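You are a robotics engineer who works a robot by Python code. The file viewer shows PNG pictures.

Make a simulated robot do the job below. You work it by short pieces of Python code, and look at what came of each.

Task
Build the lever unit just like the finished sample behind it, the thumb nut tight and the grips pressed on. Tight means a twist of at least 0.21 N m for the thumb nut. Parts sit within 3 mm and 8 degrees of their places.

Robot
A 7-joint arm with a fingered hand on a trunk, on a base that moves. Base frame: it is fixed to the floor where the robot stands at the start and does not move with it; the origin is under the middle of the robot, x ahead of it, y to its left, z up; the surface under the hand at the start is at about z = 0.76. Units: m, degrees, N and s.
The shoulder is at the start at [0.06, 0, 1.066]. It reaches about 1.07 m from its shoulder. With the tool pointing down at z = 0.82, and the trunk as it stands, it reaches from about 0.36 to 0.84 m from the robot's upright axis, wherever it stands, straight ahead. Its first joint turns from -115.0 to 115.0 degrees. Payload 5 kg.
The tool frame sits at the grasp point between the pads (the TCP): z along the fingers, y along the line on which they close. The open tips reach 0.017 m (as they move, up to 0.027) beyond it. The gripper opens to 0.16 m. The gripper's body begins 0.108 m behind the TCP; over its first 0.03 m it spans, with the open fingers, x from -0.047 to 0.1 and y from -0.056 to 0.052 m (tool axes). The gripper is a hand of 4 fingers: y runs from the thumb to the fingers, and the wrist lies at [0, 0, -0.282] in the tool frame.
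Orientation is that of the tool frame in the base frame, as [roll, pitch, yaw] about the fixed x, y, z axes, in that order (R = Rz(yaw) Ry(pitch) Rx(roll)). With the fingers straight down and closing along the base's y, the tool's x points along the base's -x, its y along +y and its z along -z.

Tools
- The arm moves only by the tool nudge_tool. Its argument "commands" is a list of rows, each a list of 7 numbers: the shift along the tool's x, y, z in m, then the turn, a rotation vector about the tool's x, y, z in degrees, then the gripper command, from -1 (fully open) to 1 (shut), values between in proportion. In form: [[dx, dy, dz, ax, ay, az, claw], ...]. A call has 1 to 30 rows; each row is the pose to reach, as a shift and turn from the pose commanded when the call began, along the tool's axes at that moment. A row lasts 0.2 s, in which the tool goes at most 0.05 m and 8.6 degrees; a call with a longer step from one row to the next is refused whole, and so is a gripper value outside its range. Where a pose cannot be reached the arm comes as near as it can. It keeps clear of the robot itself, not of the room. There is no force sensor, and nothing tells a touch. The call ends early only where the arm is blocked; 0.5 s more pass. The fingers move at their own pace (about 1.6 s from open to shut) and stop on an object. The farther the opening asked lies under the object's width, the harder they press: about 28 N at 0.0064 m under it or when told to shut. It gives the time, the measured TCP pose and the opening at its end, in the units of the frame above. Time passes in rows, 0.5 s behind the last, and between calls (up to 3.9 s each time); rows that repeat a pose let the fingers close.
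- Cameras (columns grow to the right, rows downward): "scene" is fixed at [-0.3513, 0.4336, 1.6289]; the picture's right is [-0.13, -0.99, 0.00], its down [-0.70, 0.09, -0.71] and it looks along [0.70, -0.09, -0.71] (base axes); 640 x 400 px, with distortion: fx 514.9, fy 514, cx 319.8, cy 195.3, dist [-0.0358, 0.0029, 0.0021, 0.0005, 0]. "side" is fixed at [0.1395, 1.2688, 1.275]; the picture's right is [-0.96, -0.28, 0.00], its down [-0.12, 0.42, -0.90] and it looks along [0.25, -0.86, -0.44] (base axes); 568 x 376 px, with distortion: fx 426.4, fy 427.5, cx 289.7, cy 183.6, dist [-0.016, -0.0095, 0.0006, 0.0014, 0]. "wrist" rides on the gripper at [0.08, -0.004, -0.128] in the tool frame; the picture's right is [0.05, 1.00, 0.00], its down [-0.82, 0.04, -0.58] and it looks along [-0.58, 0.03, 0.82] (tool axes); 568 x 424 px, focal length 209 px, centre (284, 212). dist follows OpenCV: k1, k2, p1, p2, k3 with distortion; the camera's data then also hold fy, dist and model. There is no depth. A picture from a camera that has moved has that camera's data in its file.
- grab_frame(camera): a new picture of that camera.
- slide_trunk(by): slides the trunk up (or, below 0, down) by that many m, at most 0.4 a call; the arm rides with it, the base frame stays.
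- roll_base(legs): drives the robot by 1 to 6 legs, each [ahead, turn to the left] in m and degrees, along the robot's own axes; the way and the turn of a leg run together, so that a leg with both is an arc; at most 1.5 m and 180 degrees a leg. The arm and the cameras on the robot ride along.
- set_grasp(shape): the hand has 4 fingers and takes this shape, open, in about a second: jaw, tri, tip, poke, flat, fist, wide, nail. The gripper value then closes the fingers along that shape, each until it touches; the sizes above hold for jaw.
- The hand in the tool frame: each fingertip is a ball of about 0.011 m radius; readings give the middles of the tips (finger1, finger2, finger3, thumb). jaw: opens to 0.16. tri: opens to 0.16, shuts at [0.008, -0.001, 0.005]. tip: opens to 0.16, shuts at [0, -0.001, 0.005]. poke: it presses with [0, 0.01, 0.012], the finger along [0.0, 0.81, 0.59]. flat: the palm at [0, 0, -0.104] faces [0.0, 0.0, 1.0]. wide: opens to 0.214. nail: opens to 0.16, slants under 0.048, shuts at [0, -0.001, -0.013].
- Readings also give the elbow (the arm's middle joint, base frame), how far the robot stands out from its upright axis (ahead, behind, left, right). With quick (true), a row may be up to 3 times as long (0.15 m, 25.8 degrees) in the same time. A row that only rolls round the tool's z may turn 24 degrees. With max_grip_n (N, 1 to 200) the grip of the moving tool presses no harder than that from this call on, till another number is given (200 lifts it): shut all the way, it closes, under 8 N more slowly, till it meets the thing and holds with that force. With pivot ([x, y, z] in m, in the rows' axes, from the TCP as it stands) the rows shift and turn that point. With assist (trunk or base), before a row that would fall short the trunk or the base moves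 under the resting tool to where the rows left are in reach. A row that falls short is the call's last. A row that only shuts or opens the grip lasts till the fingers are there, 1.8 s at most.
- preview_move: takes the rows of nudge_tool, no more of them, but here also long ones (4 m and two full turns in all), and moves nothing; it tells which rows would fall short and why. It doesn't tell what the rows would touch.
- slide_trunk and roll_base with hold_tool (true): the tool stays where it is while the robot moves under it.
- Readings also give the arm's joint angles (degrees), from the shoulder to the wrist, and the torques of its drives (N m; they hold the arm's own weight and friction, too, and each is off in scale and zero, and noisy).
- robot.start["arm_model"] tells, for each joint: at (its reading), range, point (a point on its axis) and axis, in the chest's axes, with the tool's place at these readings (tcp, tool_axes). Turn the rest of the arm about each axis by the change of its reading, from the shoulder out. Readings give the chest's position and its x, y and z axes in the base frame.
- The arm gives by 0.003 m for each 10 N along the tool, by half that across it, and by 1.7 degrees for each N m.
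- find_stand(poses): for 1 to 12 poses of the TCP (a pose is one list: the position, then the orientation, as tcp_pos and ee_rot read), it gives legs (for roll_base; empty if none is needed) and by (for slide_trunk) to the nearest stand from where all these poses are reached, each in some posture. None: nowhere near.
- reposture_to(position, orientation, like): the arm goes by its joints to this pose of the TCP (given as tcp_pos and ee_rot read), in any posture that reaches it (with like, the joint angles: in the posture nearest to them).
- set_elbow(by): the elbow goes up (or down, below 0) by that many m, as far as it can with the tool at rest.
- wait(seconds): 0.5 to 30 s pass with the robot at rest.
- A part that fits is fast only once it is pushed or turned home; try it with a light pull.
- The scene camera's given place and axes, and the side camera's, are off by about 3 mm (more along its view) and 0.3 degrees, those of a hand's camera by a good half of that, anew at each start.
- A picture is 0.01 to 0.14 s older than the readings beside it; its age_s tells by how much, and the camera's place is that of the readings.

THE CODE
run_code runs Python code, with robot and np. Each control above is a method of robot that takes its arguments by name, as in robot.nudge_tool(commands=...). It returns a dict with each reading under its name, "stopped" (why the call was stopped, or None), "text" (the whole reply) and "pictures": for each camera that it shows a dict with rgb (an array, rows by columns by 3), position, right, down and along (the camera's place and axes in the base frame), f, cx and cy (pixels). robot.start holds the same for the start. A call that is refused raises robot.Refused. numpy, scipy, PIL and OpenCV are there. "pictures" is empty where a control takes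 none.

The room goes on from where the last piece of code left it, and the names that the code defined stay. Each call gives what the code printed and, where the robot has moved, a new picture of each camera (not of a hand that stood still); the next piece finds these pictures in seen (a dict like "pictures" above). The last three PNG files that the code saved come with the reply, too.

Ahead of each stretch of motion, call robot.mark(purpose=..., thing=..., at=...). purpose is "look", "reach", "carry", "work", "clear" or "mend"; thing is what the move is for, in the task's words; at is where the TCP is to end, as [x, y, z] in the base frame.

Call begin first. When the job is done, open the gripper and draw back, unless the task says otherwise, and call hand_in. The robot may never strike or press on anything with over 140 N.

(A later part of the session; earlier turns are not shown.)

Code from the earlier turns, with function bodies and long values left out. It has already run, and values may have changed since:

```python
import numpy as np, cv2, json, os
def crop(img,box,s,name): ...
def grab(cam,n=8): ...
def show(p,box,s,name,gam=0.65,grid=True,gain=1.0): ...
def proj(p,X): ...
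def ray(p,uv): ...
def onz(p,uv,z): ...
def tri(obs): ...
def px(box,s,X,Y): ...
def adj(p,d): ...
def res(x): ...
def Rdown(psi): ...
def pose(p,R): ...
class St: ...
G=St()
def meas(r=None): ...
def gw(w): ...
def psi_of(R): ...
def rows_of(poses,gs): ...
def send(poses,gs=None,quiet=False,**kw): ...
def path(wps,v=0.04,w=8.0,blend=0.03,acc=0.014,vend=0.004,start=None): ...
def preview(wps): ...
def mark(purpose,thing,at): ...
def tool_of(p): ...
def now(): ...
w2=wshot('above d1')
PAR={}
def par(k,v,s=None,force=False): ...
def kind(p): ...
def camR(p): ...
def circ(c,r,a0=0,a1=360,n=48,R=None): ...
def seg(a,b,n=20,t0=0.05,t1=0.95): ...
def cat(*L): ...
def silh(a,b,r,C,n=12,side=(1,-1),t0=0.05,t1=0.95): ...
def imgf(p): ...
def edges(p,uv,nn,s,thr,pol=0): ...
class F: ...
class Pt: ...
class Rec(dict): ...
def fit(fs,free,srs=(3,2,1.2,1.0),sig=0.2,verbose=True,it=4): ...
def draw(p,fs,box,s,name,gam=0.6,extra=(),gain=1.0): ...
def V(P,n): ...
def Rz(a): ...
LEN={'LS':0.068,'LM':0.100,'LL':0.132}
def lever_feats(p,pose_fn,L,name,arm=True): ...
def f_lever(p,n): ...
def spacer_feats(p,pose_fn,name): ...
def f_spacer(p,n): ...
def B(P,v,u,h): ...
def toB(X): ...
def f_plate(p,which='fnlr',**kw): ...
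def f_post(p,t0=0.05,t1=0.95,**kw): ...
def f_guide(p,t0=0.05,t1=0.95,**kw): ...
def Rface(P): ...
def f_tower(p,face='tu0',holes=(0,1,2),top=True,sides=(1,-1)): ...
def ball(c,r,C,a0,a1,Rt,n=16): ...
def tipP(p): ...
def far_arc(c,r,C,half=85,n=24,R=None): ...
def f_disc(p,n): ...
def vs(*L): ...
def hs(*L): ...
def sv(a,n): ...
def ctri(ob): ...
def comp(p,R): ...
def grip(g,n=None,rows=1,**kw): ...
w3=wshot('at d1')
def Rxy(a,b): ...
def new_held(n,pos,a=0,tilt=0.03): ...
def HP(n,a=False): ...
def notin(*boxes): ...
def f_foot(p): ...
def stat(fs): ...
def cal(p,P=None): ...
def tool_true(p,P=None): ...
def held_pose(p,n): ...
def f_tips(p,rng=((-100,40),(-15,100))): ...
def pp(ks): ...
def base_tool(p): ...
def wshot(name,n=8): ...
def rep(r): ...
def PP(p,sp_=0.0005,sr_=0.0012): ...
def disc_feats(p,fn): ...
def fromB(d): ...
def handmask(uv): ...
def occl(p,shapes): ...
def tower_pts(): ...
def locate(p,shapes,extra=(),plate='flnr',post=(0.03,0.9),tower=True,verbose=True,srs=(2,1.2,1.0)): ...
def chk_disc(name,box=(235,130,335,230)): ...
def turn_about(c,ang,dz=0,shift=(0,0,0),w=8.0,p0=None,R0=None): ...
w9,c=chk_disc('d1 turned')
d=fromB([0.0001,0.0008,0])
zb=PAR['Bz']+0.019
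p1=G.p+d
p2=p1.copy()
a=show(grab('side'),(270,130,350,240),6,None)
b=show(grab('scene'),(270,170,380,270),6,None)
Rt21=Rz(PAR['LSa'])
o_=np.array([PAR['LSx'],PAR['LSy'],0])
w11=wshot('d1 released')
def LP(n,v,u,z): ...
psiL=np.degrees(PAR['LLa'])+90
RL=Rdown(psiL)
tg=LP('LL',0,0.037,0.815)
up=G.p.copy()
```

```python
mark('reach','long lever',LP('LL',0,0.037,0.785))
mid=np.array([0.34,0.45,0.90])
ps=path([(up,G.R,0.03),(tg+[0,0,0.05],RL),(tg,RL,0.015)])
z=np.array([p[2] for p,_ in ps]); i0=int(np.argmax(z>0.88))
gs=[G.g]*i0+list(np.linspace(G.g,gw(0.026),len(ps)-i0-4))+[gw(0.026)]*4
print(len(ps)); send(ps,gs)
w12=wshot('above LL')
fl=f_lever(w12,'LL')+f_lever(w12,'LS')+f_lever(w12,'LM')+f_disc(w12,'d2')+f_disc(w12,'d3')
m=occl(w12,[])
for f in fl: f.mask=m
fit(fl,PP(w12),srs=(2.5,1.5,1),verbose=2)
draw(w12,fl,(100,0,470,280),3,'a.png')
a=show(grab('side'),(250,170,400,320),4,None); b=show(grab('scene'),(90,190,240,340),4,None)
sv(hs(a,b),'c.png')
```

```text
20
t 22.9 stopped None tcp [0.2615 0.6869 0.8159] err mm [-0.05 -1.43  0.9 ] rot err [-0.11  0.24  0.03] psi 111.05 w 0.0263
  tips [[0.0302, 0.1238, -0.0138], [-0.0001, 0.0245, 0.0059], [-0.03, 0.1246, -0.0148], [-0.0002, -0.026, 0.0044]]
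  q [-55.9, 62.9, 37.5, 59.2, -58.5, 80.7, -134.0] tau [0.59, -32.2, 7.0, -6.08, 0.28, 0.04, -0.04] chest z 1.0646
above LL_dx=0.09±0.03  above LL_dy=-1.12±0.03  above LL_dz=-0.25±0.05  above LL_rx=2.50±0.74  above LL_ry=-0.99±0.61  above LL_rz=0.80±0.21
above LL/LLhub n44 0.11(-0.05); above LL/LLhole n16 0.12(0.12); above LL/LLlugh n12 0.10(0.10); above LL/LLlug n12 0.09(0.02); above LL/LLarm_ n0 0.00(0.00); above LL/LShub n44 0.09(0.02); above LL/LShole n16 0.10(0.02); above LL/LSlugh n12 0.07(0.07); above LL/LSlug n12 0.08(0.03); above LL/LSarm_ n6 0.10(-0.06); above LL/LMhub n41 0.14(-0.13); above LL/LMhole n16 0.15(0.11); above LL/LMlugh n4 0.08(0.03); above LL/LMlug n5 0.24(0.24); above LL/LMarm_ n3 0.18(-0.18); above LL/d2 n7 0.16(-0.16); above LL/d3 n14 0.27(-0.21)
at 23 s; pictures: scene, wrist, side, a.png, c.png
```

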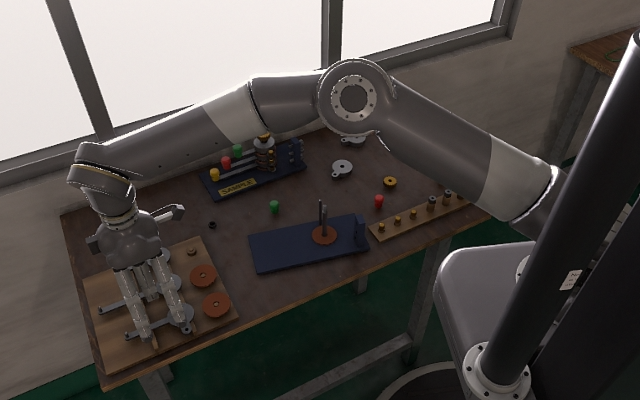

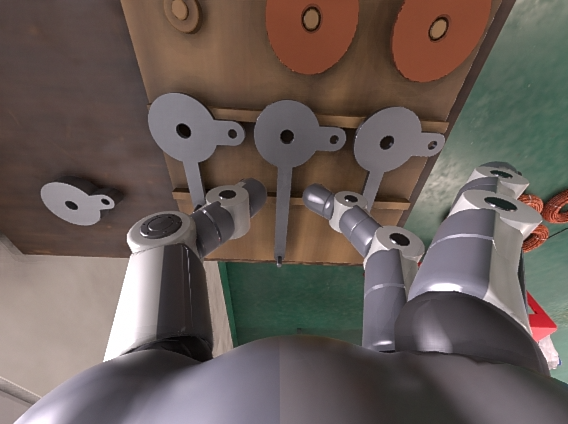

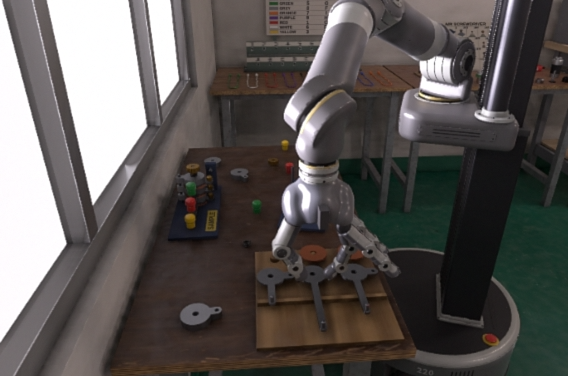

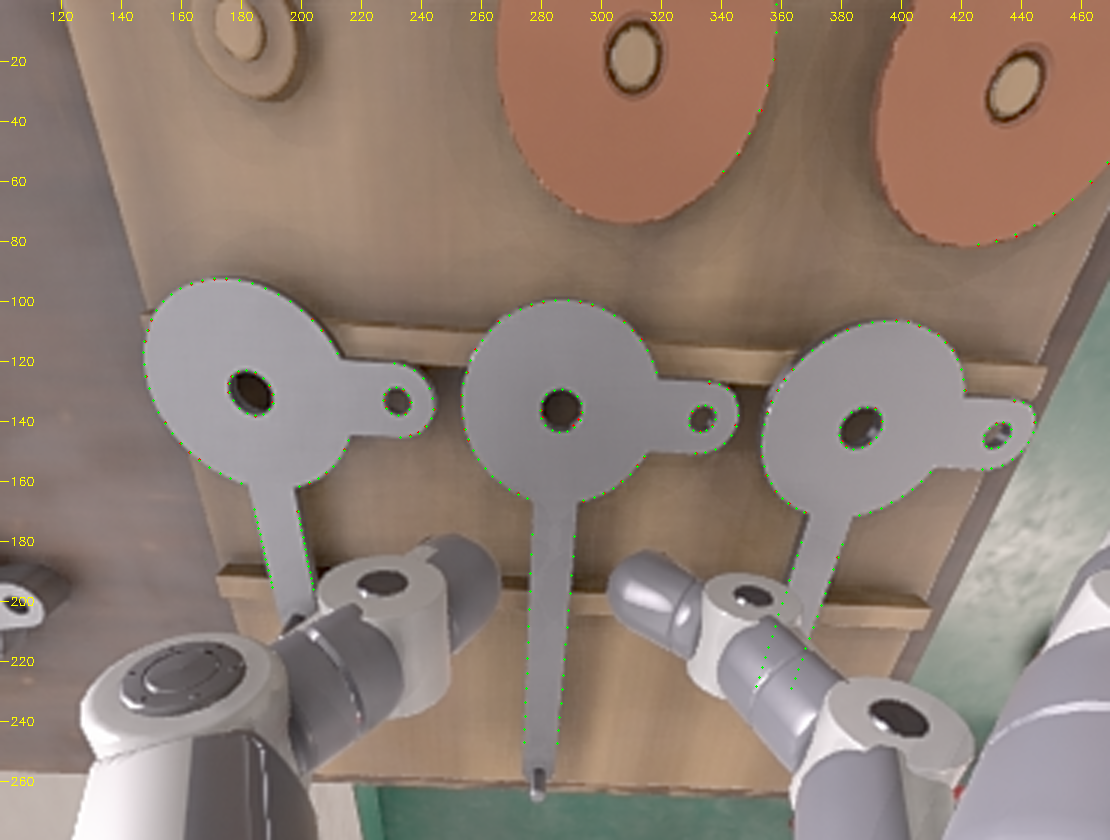

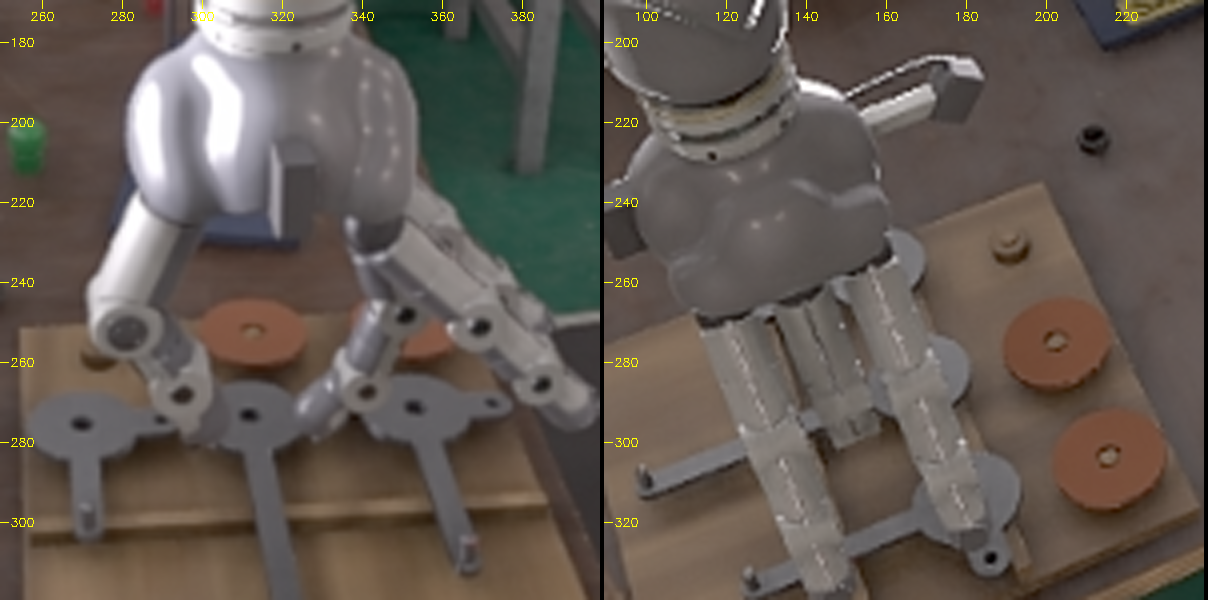

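```python
def comp_w(w,p,R):
    tp,Rt=tool_true(w); return np.array(p,float)-(tp-w['cp']),(w['cR']@Rt.T)@R
tg=LP('LL',0,0.038,0.7845)+0.0007*RL[:,1]
pc,Rc=comp_w(w12,tg,RL)
send(path([(pc+[0,0,0.015],Rc),(pc,Rc)],v=0.012,blend=0.005))
def loc_levers(w,names,discs=()):
    fl=sum([f_lever(w,n) for n in names],[])+sum([f_disc(w,n) for n in discs],[]); m=occl(w,[])
    for f in fl: f.mask=m
    fit(fl,PP(w),srs=(2.5,1.5,1),verbose=0); return fl
w13=wshot('at LL'); fl=loc_levers(w13,['LL','LS','LM'])
print('true-target',(tool_true(w13)[0]-tg)*1e3, 'in tool',RL.T@(tool_true(w13)[0]-tg)*1e3)
draw(w13,fl,(180,90,400,280),5,'a.png')
```

```text
t 23.8 stopped None tcp [0.2623 0.692  0.7872] err mm [1.72 0.42 3.37] rot err [-0.01 -0.37  0.11] psi 111.06 w 0.0261
  tips [[0.0302, 0.1238, -0.0138], [-0.0001, 0.0245, 0.0059], [-0.03, 0.1246, -0.0148], [-0.0002, -0.026, 0.0044]]
  q [-56.9, 65.4, 36.6, 58.4, -59.0, 78.2, -132.4] tau [-0.15, -29.06, 6.04, -4.11, 0.49, 0.38, -0.07] chest z 1.0648
true-target [0.6748 1.2789 2.1031] in tool [-0.9517 -1.0887 -2.1031]
at 24 s; pictures: scene, wrist, side, a.png
```

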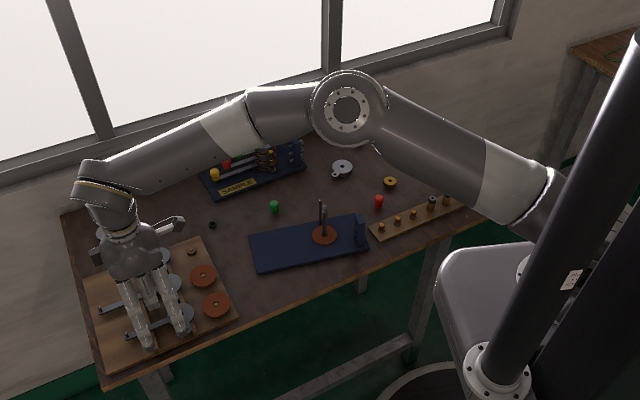

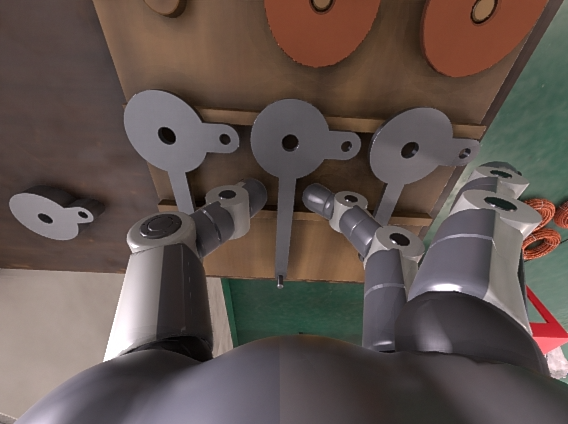

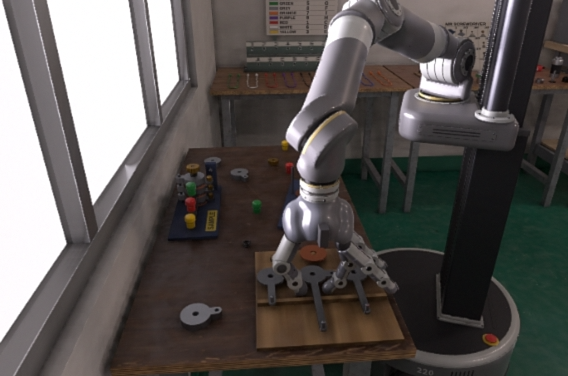

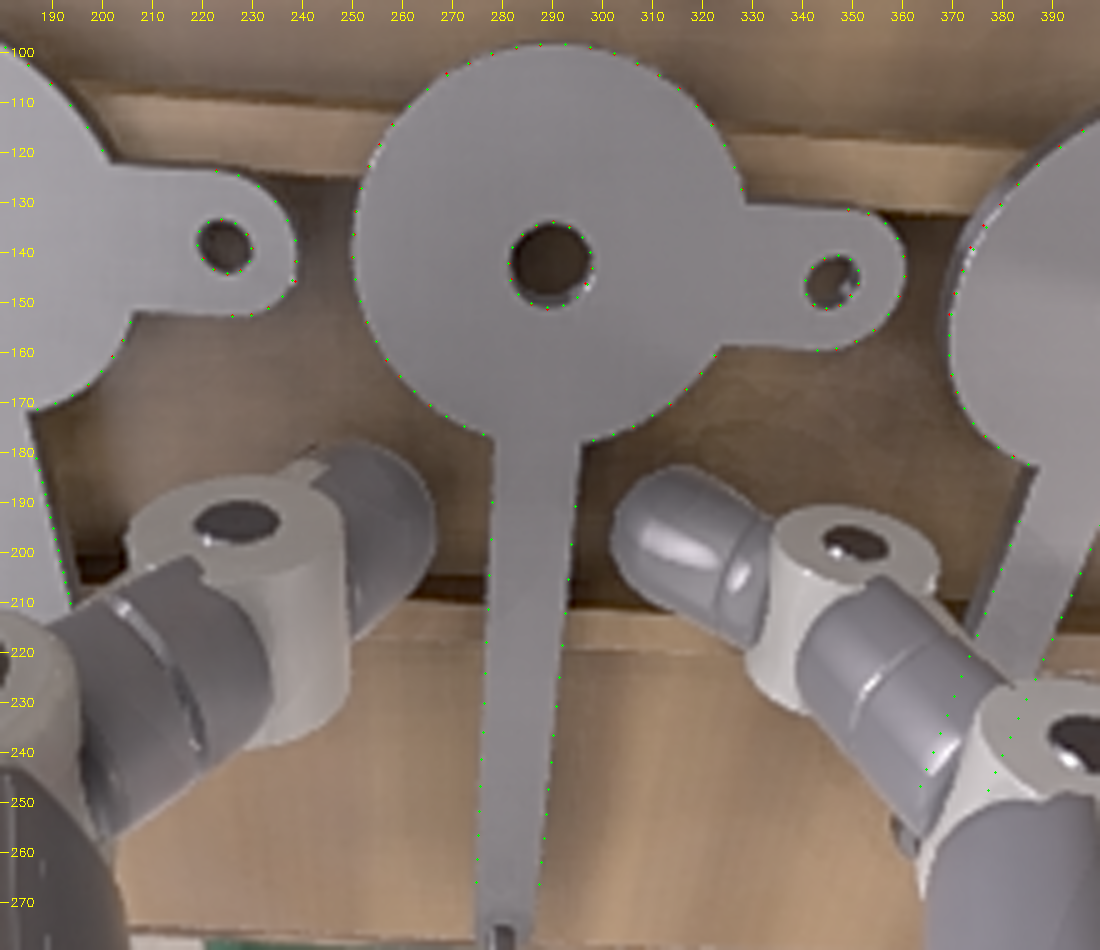

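```python
pc=G.p+np.array([0,0,0.0016])+0.0011*RL[:,1]+0.0008*RL[:,0]
send([(pc,G.R),(pc,G.R)],[gw(0.020),1.0],max_grip_n=8)
mark('carry','long lever',B(PAR,0,0.038,0.021))
send(path([(G.p+[0,0,0.03],G.R)],v=0.012,vend=0.008))
w14=wshot('lift LL')
new_held('H',[0.038,-0.0007,0.005],a=np.radians(-90),tilt=0.1)
def lever_held(w,L,n='H'):
    fs=lever_feats(w,held_pose(w,n),L,'h')
    fs[-1].mask=lambda uv:(uv[:,1]<178)|(uv[:,1]>222)
    return fs
fs=lever_held(w14,0.132)
draw(w14,fs,(180,90,400,300),5,'a.png')
a=show(grab('side'),(250,170,400,340),4,None); b=show(grab('scene'),(70,190,220,360),4,None)
sv(hs(a,b),'c.png')
```

```text
t 25.1 stopped None tcp [0.2597 0.69   0.7867] err mm [-0.06 -0.48  1.28] rot err [-0.29  0.39  0.02] psi 110.96 w 0.017
  tips [[0.0293, 0.1101, -0.0042], [0.0, 0.013, 0.0038], [-0.0295, 0.1056, 0.0002], [0.0, -0.0171, 0.0032]]
  q [-56.8, 65.5, 36.8, 58.4, -58.7, 78.7, -132.8] tau [0.84, -30.99, 5.86, -6.86, -0.3, -0.26, -0.18] chest z 1.0647
t 26.2 stopped None tcp [0.2619 0.6909 0.8163] err mm [2.06 0.47 0.83] rot err [-0.17 -0.06  0.08] psi 111.03 w 0.0064
  tips [[0.0299, 0.1108, -0.004], [-0.0009, 0.0096, 0.0053], [-0.0303, 0.1099, -0.0037], [-0.0001, -0.0136, 0.0027]]
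  q [-56.8, 63.1, 36.8, 58.1, -58.5, 81.1, -134.2] tau [0.57, -32.14, 6.82, -6.28, 0.19, 0.26, -0.14] chest z 1.0646
at 26 s; pictures: scene, wrist, side, a.png, c.png
```

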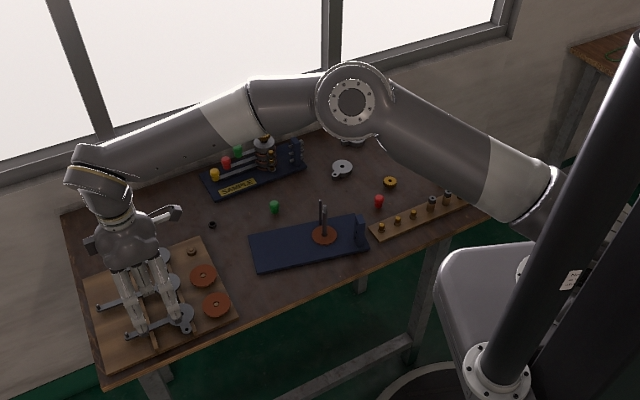

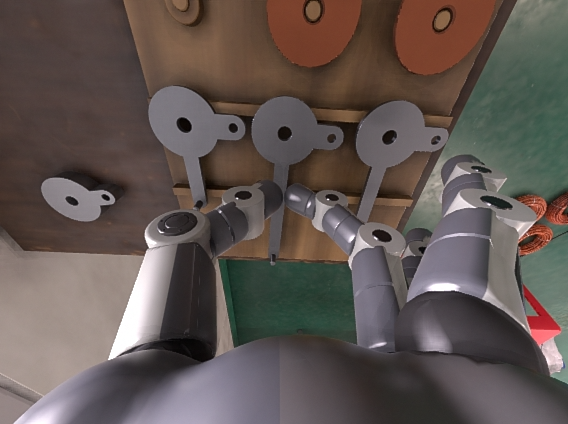

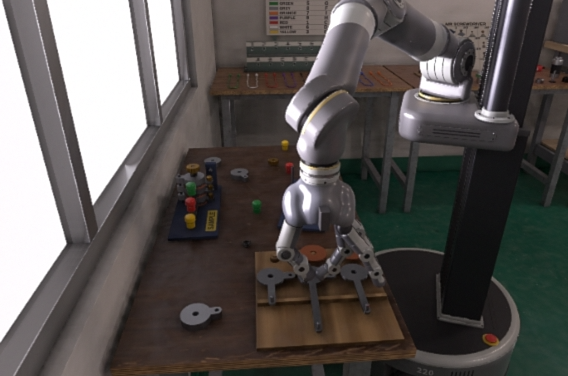

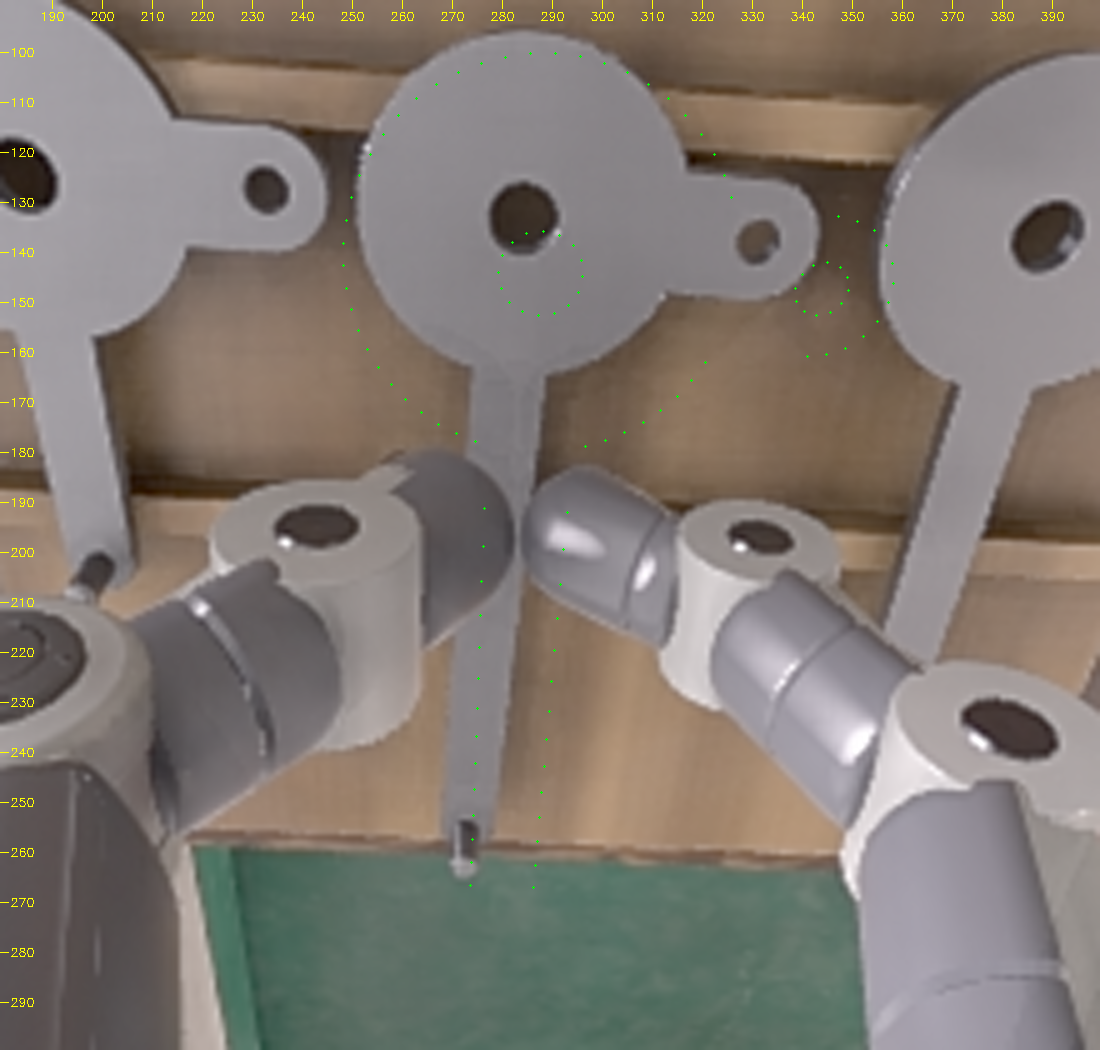

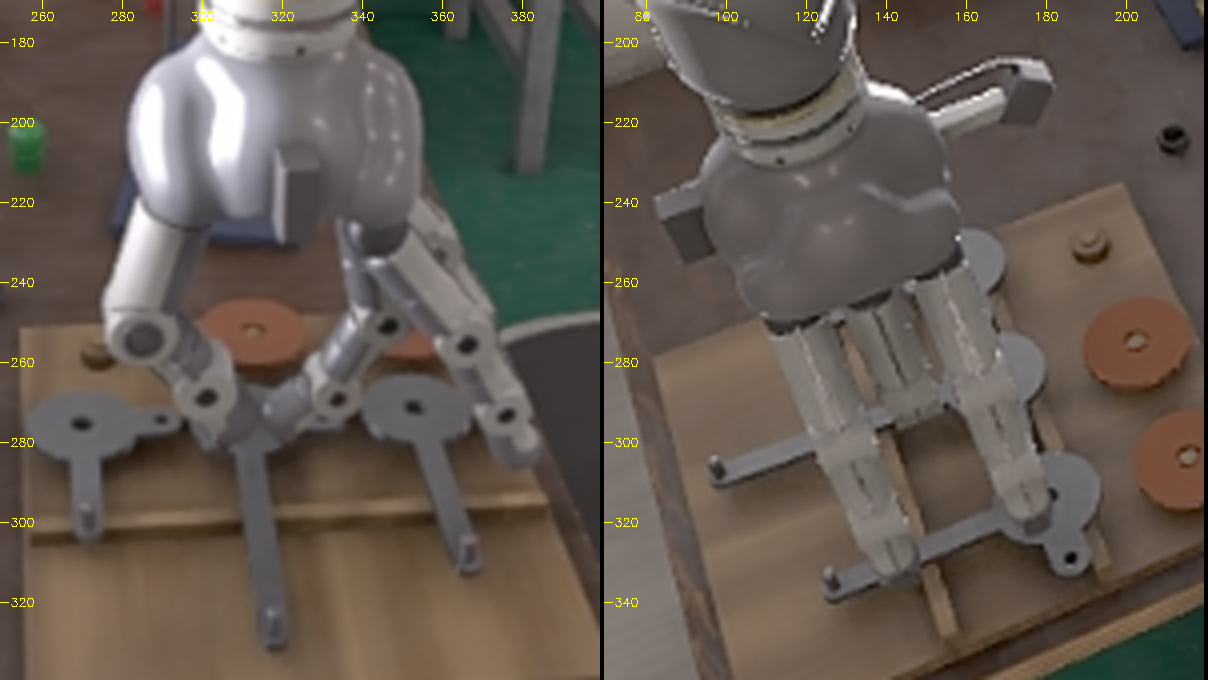

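```python
s14=grab('side',24); s14['name']='s14'
fl=loc_levers(w14,['LS','LM'],['d2','d3'])
tp,Rt=tool_true(w14); tips=np.array(G.r['fingertips'])
q=cal(s14)
ex=[ball(tp+Rt@tips[i],r,q['position'],0,360,Rt,40)[0] for i,r in((1,0.0105),(3,0.0125))]
draw(s14,[],(280,245,350,295),16,'a.png',extra=ex,gam=0.7)
ex=[ball(tp+Rt@tips[i],r,cal(w14)['position'],0,360,Rt,60)[0] for i,r in((1,0.0105),(3,0.0125))]
draw(w14,[],(230,170,345,240),10,'b.png',extra=ex)
par('L2x',PAR['LLx']);par('L2y',PAR['LLy']);par('L2a',PAR['LLa']-0.03);LEN['L2']=0.132
f2=f_lever(w14,'L2'); f2[-1].mask=lambda uv:(uv[:,1]<178)|(uv[:,1]>222)
fit(f2,['L2x','L2y','L2a'],srs=(4,3,2,1),verbose=2); pp(['LLx','LLy','LLa'])
f3=f_lever(w14,'LM'); print(tool_true(w14)[0]-w14['_tool'][0]); stat(fl)
```

```text
L2x=276.66±0.03  L2y=656.51±0.02  L2a=327.12±0.64
lift LL/L2hub n44 0.10(-0.07); lift LL/L2hole n16 0.11(0.10); lift LL/L2lugh n12 0.07(0.07); lift LL/L2lug n12 0.10(-0.07); lift LL/L2arm_ n13 0.14(-0.02)
LLx=274.87  LLy=653.81  LLa=366.90
[-0.0013 -0.0011 -0.    ]
lift LL/LShub n44 0.11(0.02); lift LL/LShole n16 0.05(-0.03); lift LL/LSlugh n12 0.07(0.04); lift LL/LSlug n12 0.09(0.07); lift LL/LSarm_ n11 0.09(-0.09); lift LL/LMhub n41 0.17(-0.14); lift LL/LMhole n16 0.13(0.05); lift LL/LMlugh n8 0.06(0.03); lift LL/LMlug n6 0.17(0.17); lift LL/LMarm_ n5 0.07(-0.07); lift LL/d2 n6 0.04(-0.01); lift LL/d3 n12 0.35(-0.35)
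at 26 s; pictures: a.png, b.png
```

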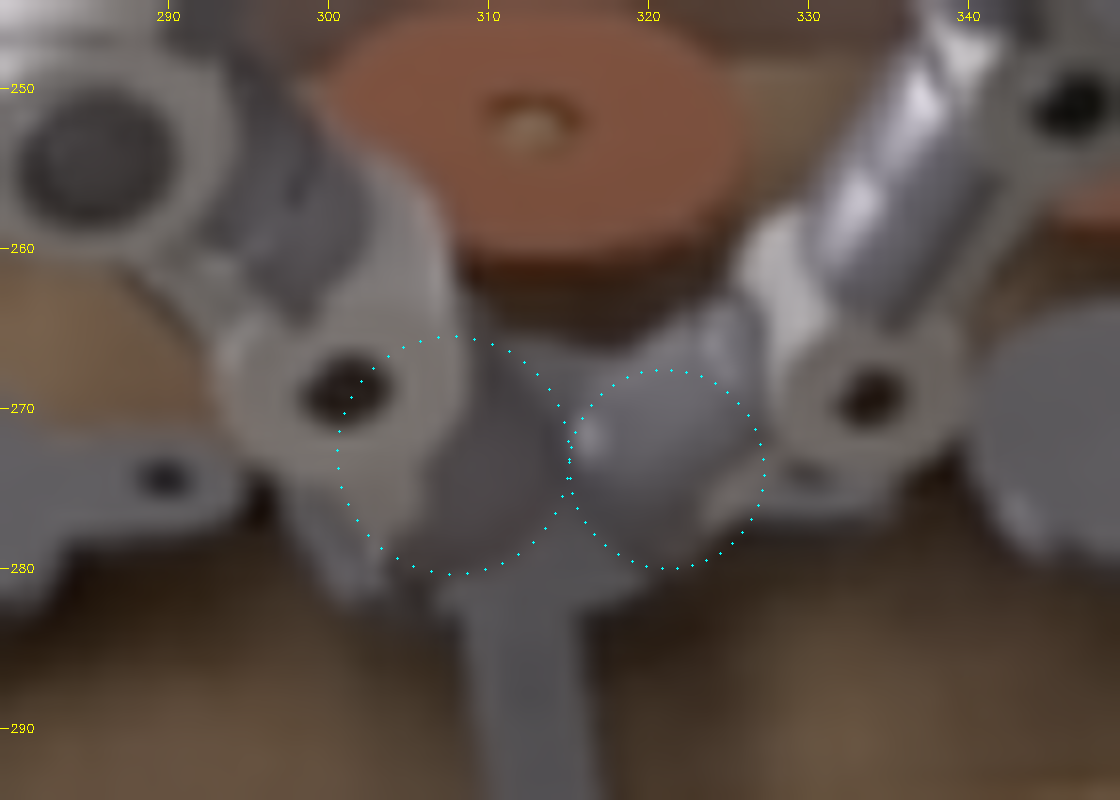

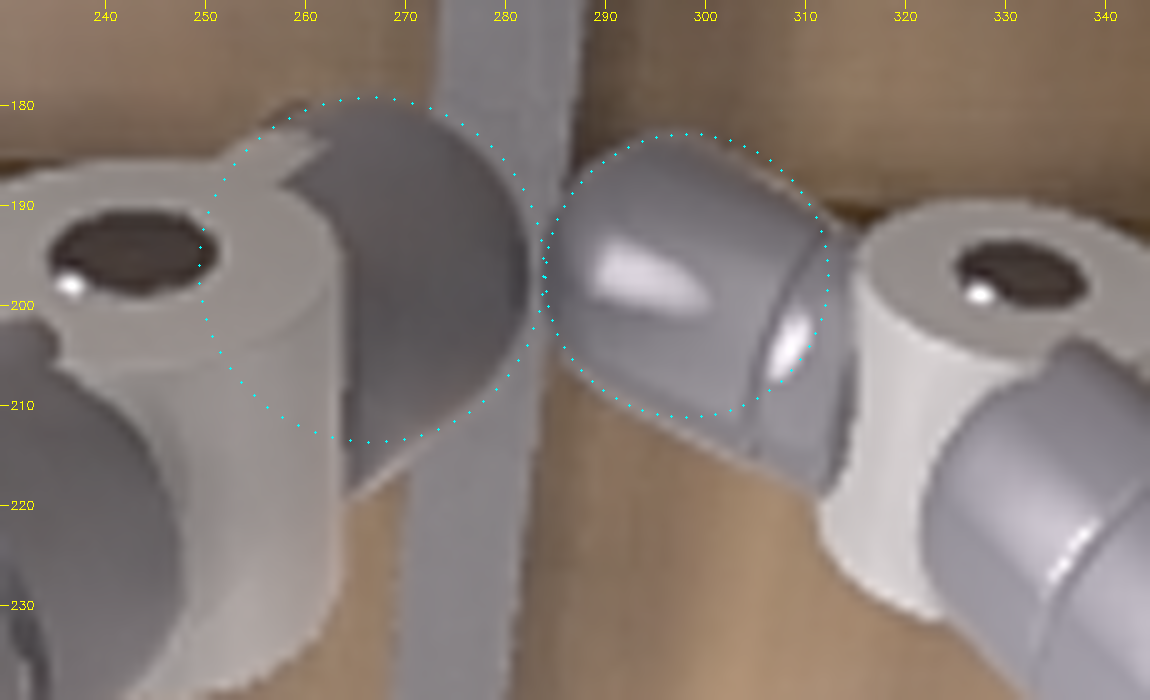

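```python
for a in 'xya': PAR['LL'+a]=PAR['L2'+a]
mark('mend','long lever',LP('LL',0,0.039,0.772))
r=robot.set_grasp(shape='nail'); G.g=-1.0; rep(r)
psiL=np.degrees(PAR['LLa'])+90; RL=Rdown(psiL)
tg=LP('LL',0,0.040,0.812)+0.0007*RL[:,1]
pc,Rc=comp_w(w14,tg,RL)
ps=path([(pc,Rc)],v=0.004)
ps=ps+[ps[-1]]*max(0,7-len(ps))
send(ps,gw(0.022),max_grip_n=200)
w15=wshot('nail LL'); s15=grab('side',24); s15['name']='s15'
fl=loc_levers(w15,['LL','LS','LM'])
tp,Rt=tool_true(w15); tips=np.array(G.r['fingertips'])
ex=[ball(tp+Rt@tips[i],r,cal(s15)['position'],0,360,Rt,40)[0] for i,r in((1,0.0105),(3,0.0125))]
draw(s15,[],(270,230,370,295),12,'a.png',extra=ex,gam=0.7)
ex=[ball(tp+Rt@tips[i],r,cal(w15)['position'],0,360,Rt,60)[0] for i,r in((1,0.0105),(3,0.0125))]
draw(w15,[],(190,160,385,270),6,'b.png',extra=ex)
```

```text
t 27.1 stopped None tcp [0.2619 0.6908 0.8164] err mm [2.07 0.41 0.93] rot err [-0.17 -0.07  0.09] psi 111.04 w 0.1601
  tips [[0.0302, 0.1247, -0.0141], [0.0002, 0.0875, 0.0073], [-0.03, 0.1242, -0.0153], [-0.0003, -0.0836, 0.007]]
  q [-56.8, 63.1, 36.8, 58.1, -58.5, 81.1, -134.2] tau [0.26, -31.79, 6.5, -6.53, 0.17, 0.16, -0.16] chest z 1.0646
t 29.0 stopped None tcp [0.2634 0.6946 0.8114] err mm [ 1.06 -0.22  0.21] rot err [-0.17  0.18 -0.01] psi 108.61 w 0.0545
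  tips [[0.0302, 0.1247, -0.0141], [0.0005, 0.0293, -0.0118], [-0.03, 0.1242, -0.0153], [0.0001, -0.0493, 0.0027]]
  q [-57.2, 64.2, 36.4, 56.4, -58.1, 81.6, -132.9] tau [0.19, -31.94, 6.55, -6.4, 0.24, 0.24, -0.06] chest z 1.0646
at 30 s; pictures: scene, wrist, side, a.png, b.png
```

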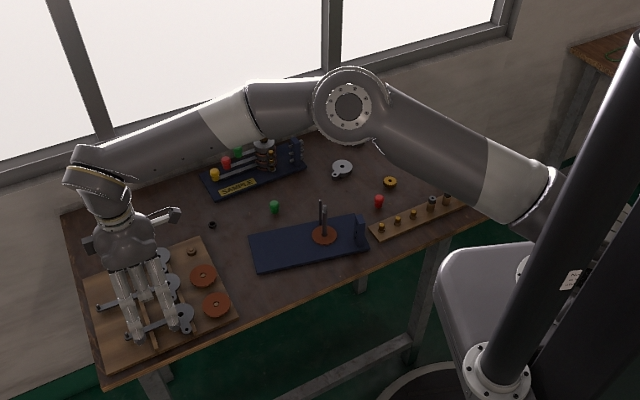

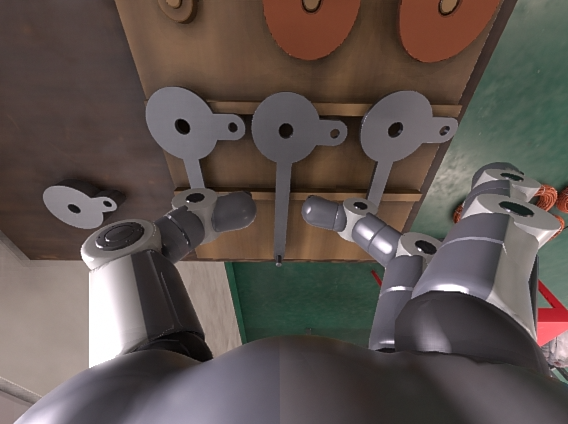

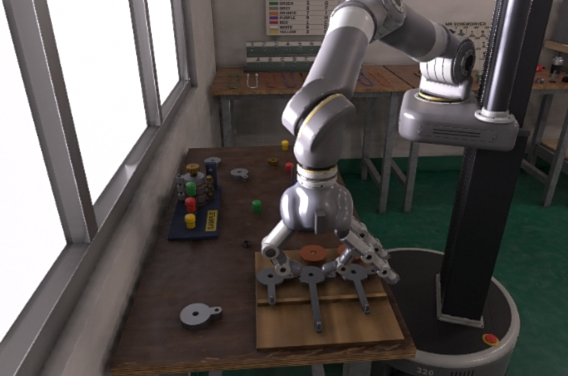

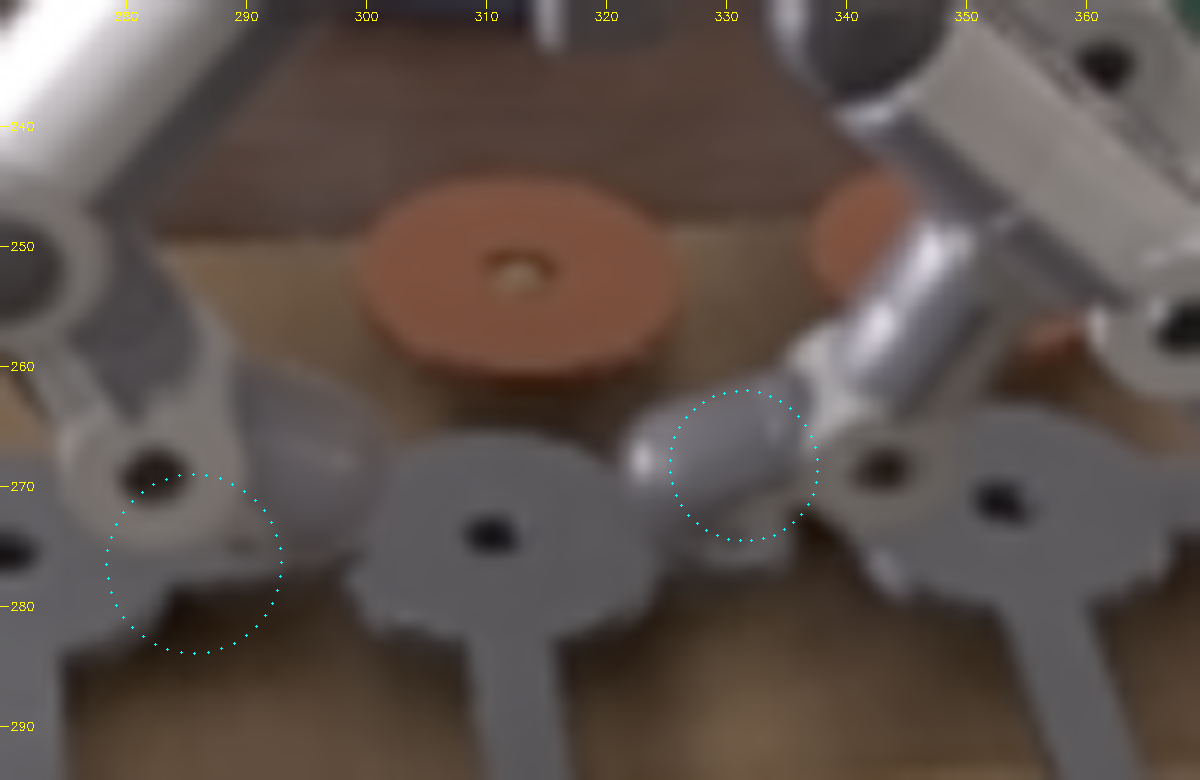

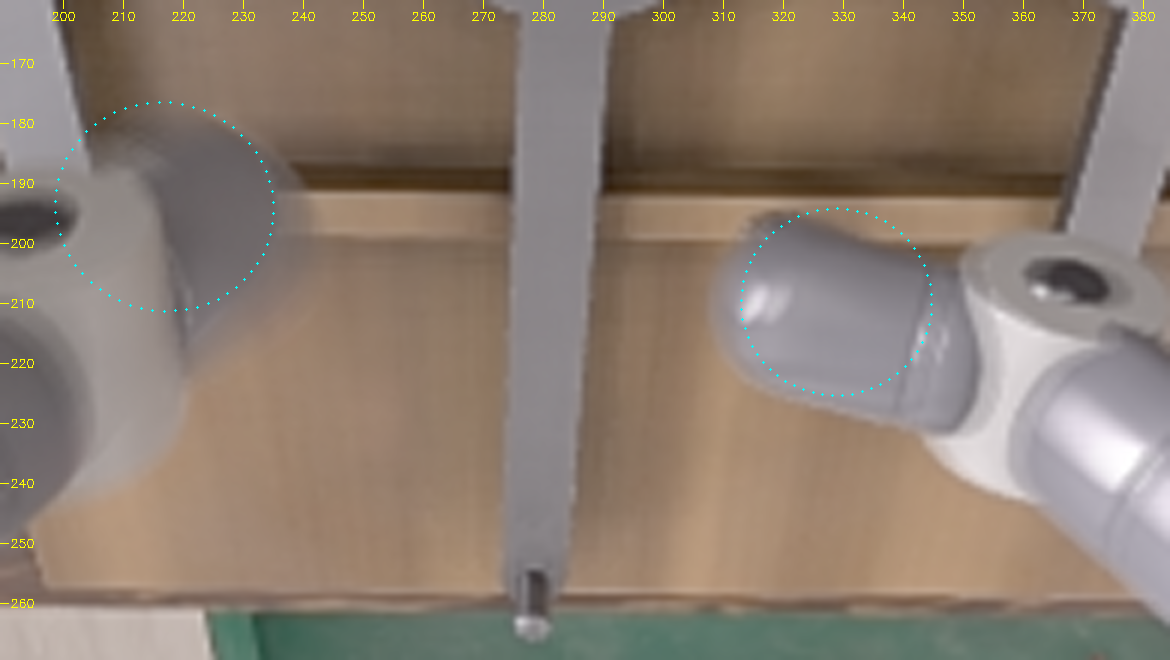

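```python
rep(robot.wait(seconds=0.5))
w15=wshot('nail LL2'); s15=grab('side',24); s15['name']='s15'
fl=loc_levers(w15,['LL','LS','LM'])
tp,Rt=tool_true(w15); tips=np.array(G.r['fingertips'])
ex=[ball(tp+Rt@tips[i],r,cal(s15)['position'],0,360,Rt,40)[0] for i,r in((1,0.0105),(3,0.0125))]
draw(s15,[],(270,230,370,295),12,'a.png',extra=ex,gam=0.7)
ex=[ball(tp+Rt@tips[i],r,cal(w15)['position'],0,360,Rt,60)[0] for i,r in((1,0.0105),(3,0.0125))]
draw(w15,[],(190,160,385,270),6,'b.png',extra=ex)
print((tp-G.p)*1e3)
```

```text
t 30.1 stopped None tcp [0.2634 0.6945 0.8113] err mm [ 1.06 -0.29  0.14] rot err [-0.18  0.18 -0.01] psi 108.60 w 0.0225
  tips [[0.0296, 0.1239, -0.0139], [-0.0001, 0.0167, -0.0138], [-0.0303, 0.1214, -0.0121], [-0.0002, -0.0249, -0.0152]]
  q [-57.2, 64.2, 36.4, 56.4, -58.1, 81.6, -132.9] tau [0.02, -32.19, 6.28, -6.18, 0.23, 0.16, -0.09] chest z 1.0646
[-0.351  -1.1092  0.8315]
at 30 s; pictures: scene, wrist, side, a.png, b.png
```

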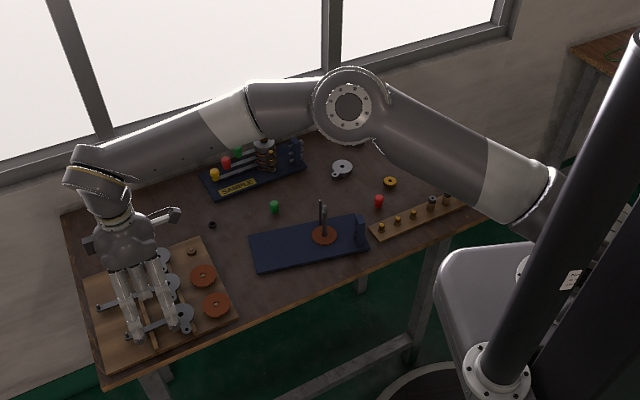

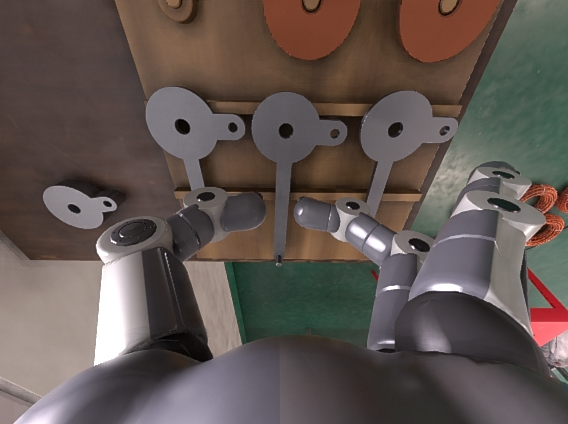

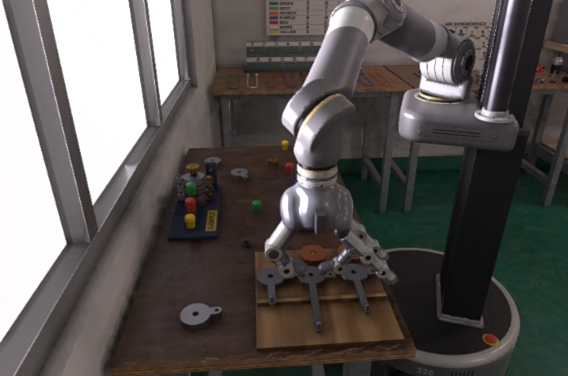

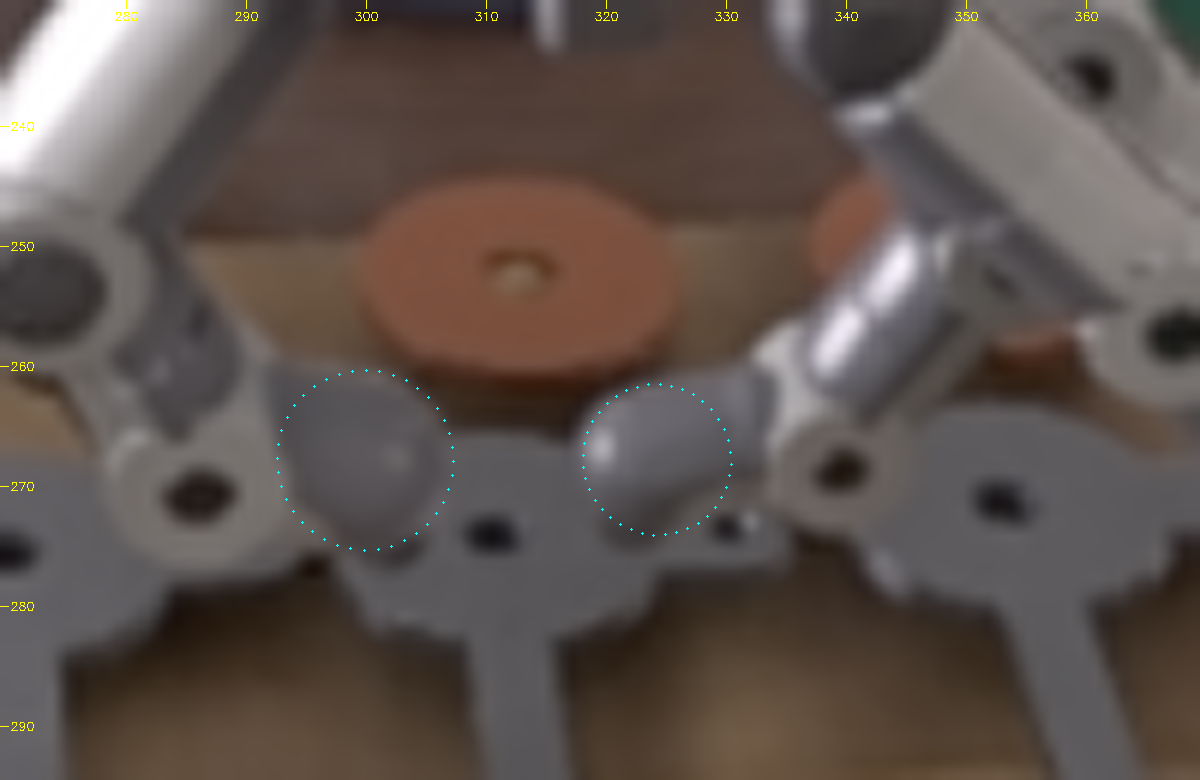

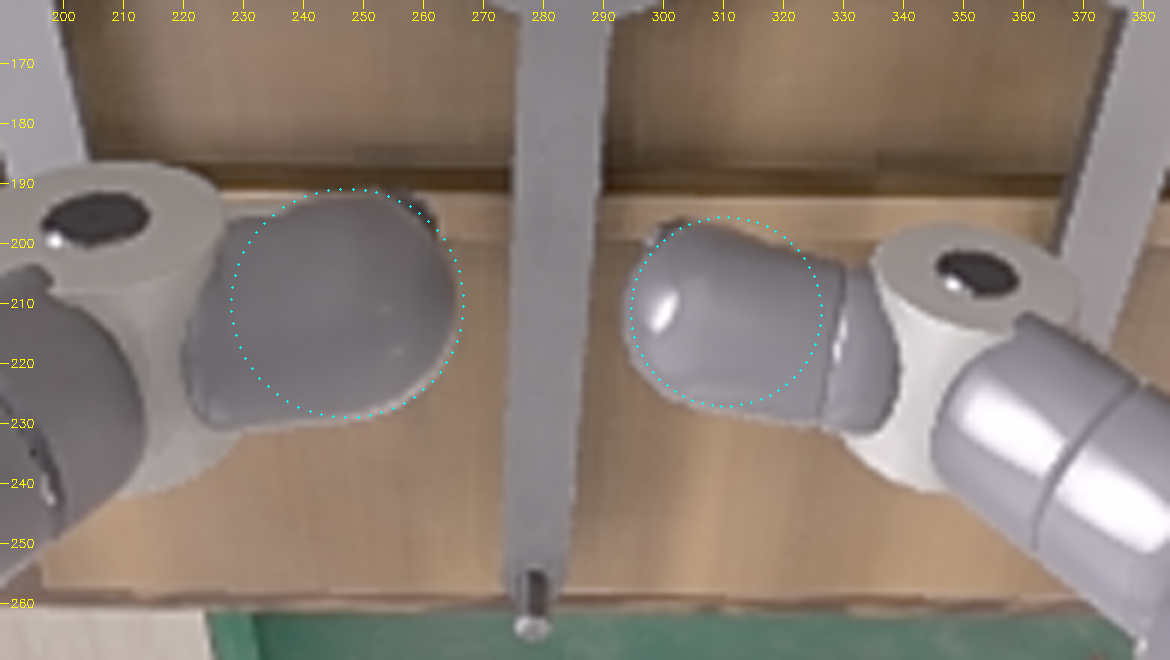

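```python
mark('mend','long lever',LP('LL',0,0.0755,0.786))
r=robot.set_grasp(shape='jaw'); G.g=-1.0; rep(r)
tg=LP('LL',0,0.0757,0.803)+0.0007*RL[:,1]
pc,Rc=comp_w(w15,tg,RL)
ps=path([(G.p*0.6+pc*0.4+[0,0,0.012],Rc),(pc+[0,0,0.016],Rc),(pc,Rc)],v=0.007,blend=0.006)
print(len(ps))
send(ps,gw(0.024))
w16=wshot('jaw LL'); s16=grab('side',24); s16['name']='s16'
fl=loc_levers(w16,['LL','LS','LM'])
tp,Rt=tool_true(w16); print('true-target',RL.T@(tp-tg)*1e3,(tp-G.p)*1e3)
o_=np.array([PAR['LSx'],PAR['LSy'],0])
rail=[seg(o_+Rt21@[-0.2,y,0.7765],o_+Rt21@[0.03,y,0.7765],90)[0] for y in(0.056,0.064)]
draw(w16,fl,(150,10,430,270),4,'b.png',extra=rail)
draw(s16,[],(270,230,370,320),10,'a.png',gam=0.7)
```

```text
t 30.9 stopped None tcp [0.2634 0.6945 0.8113] err mm [ 1.08 -0.29  0.11] rot err [-0.18  0.16 -0.01] psi 108.60 w 0.1596
  tips [[0.0301, 0.0907, 0.0058], [-0.0003, 0.088, 0.007], [-0.0304, 0.0921, 0.0055], [-0.0002, -0.0893, 0.0065]]
  q [-57.3, 64.2, 36.4, 56.4, -58.1, 81.6, -132.9] tau [0.17, -32.41, 6.21, -6.32, 0.18, 0.16, -0.13] chest z 1.0646
8
t 33.0 stopped None tcp [0.2527 0.7281 0.8035] err mm [ 0.63 -0.98  1.34] rot err [ 0.06 -0.25  0.03] psi 108.69 w 0.0422
  tips [[0.0295, 0.0245, 0.0073], [-0.0001, 0.0242, 0.0064], [-0.03, 0.0257, 0.0069], [0.0, -0.042, 0.0052]]
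  q [-62.8, 69.8, 34.6, 44.3, -59.3, 86.4, -136.5] tau [0.27, -33.71, 5.2, -6.16, 0.11, 0.11, -0.05] chest z 1.0646
true-target [ 0.1494 -0.0347 -0.4143] [-0.2701 -1.2396  1.2457]
at 33 s; pictures: scene, wrist, side, b.png, a.png
```

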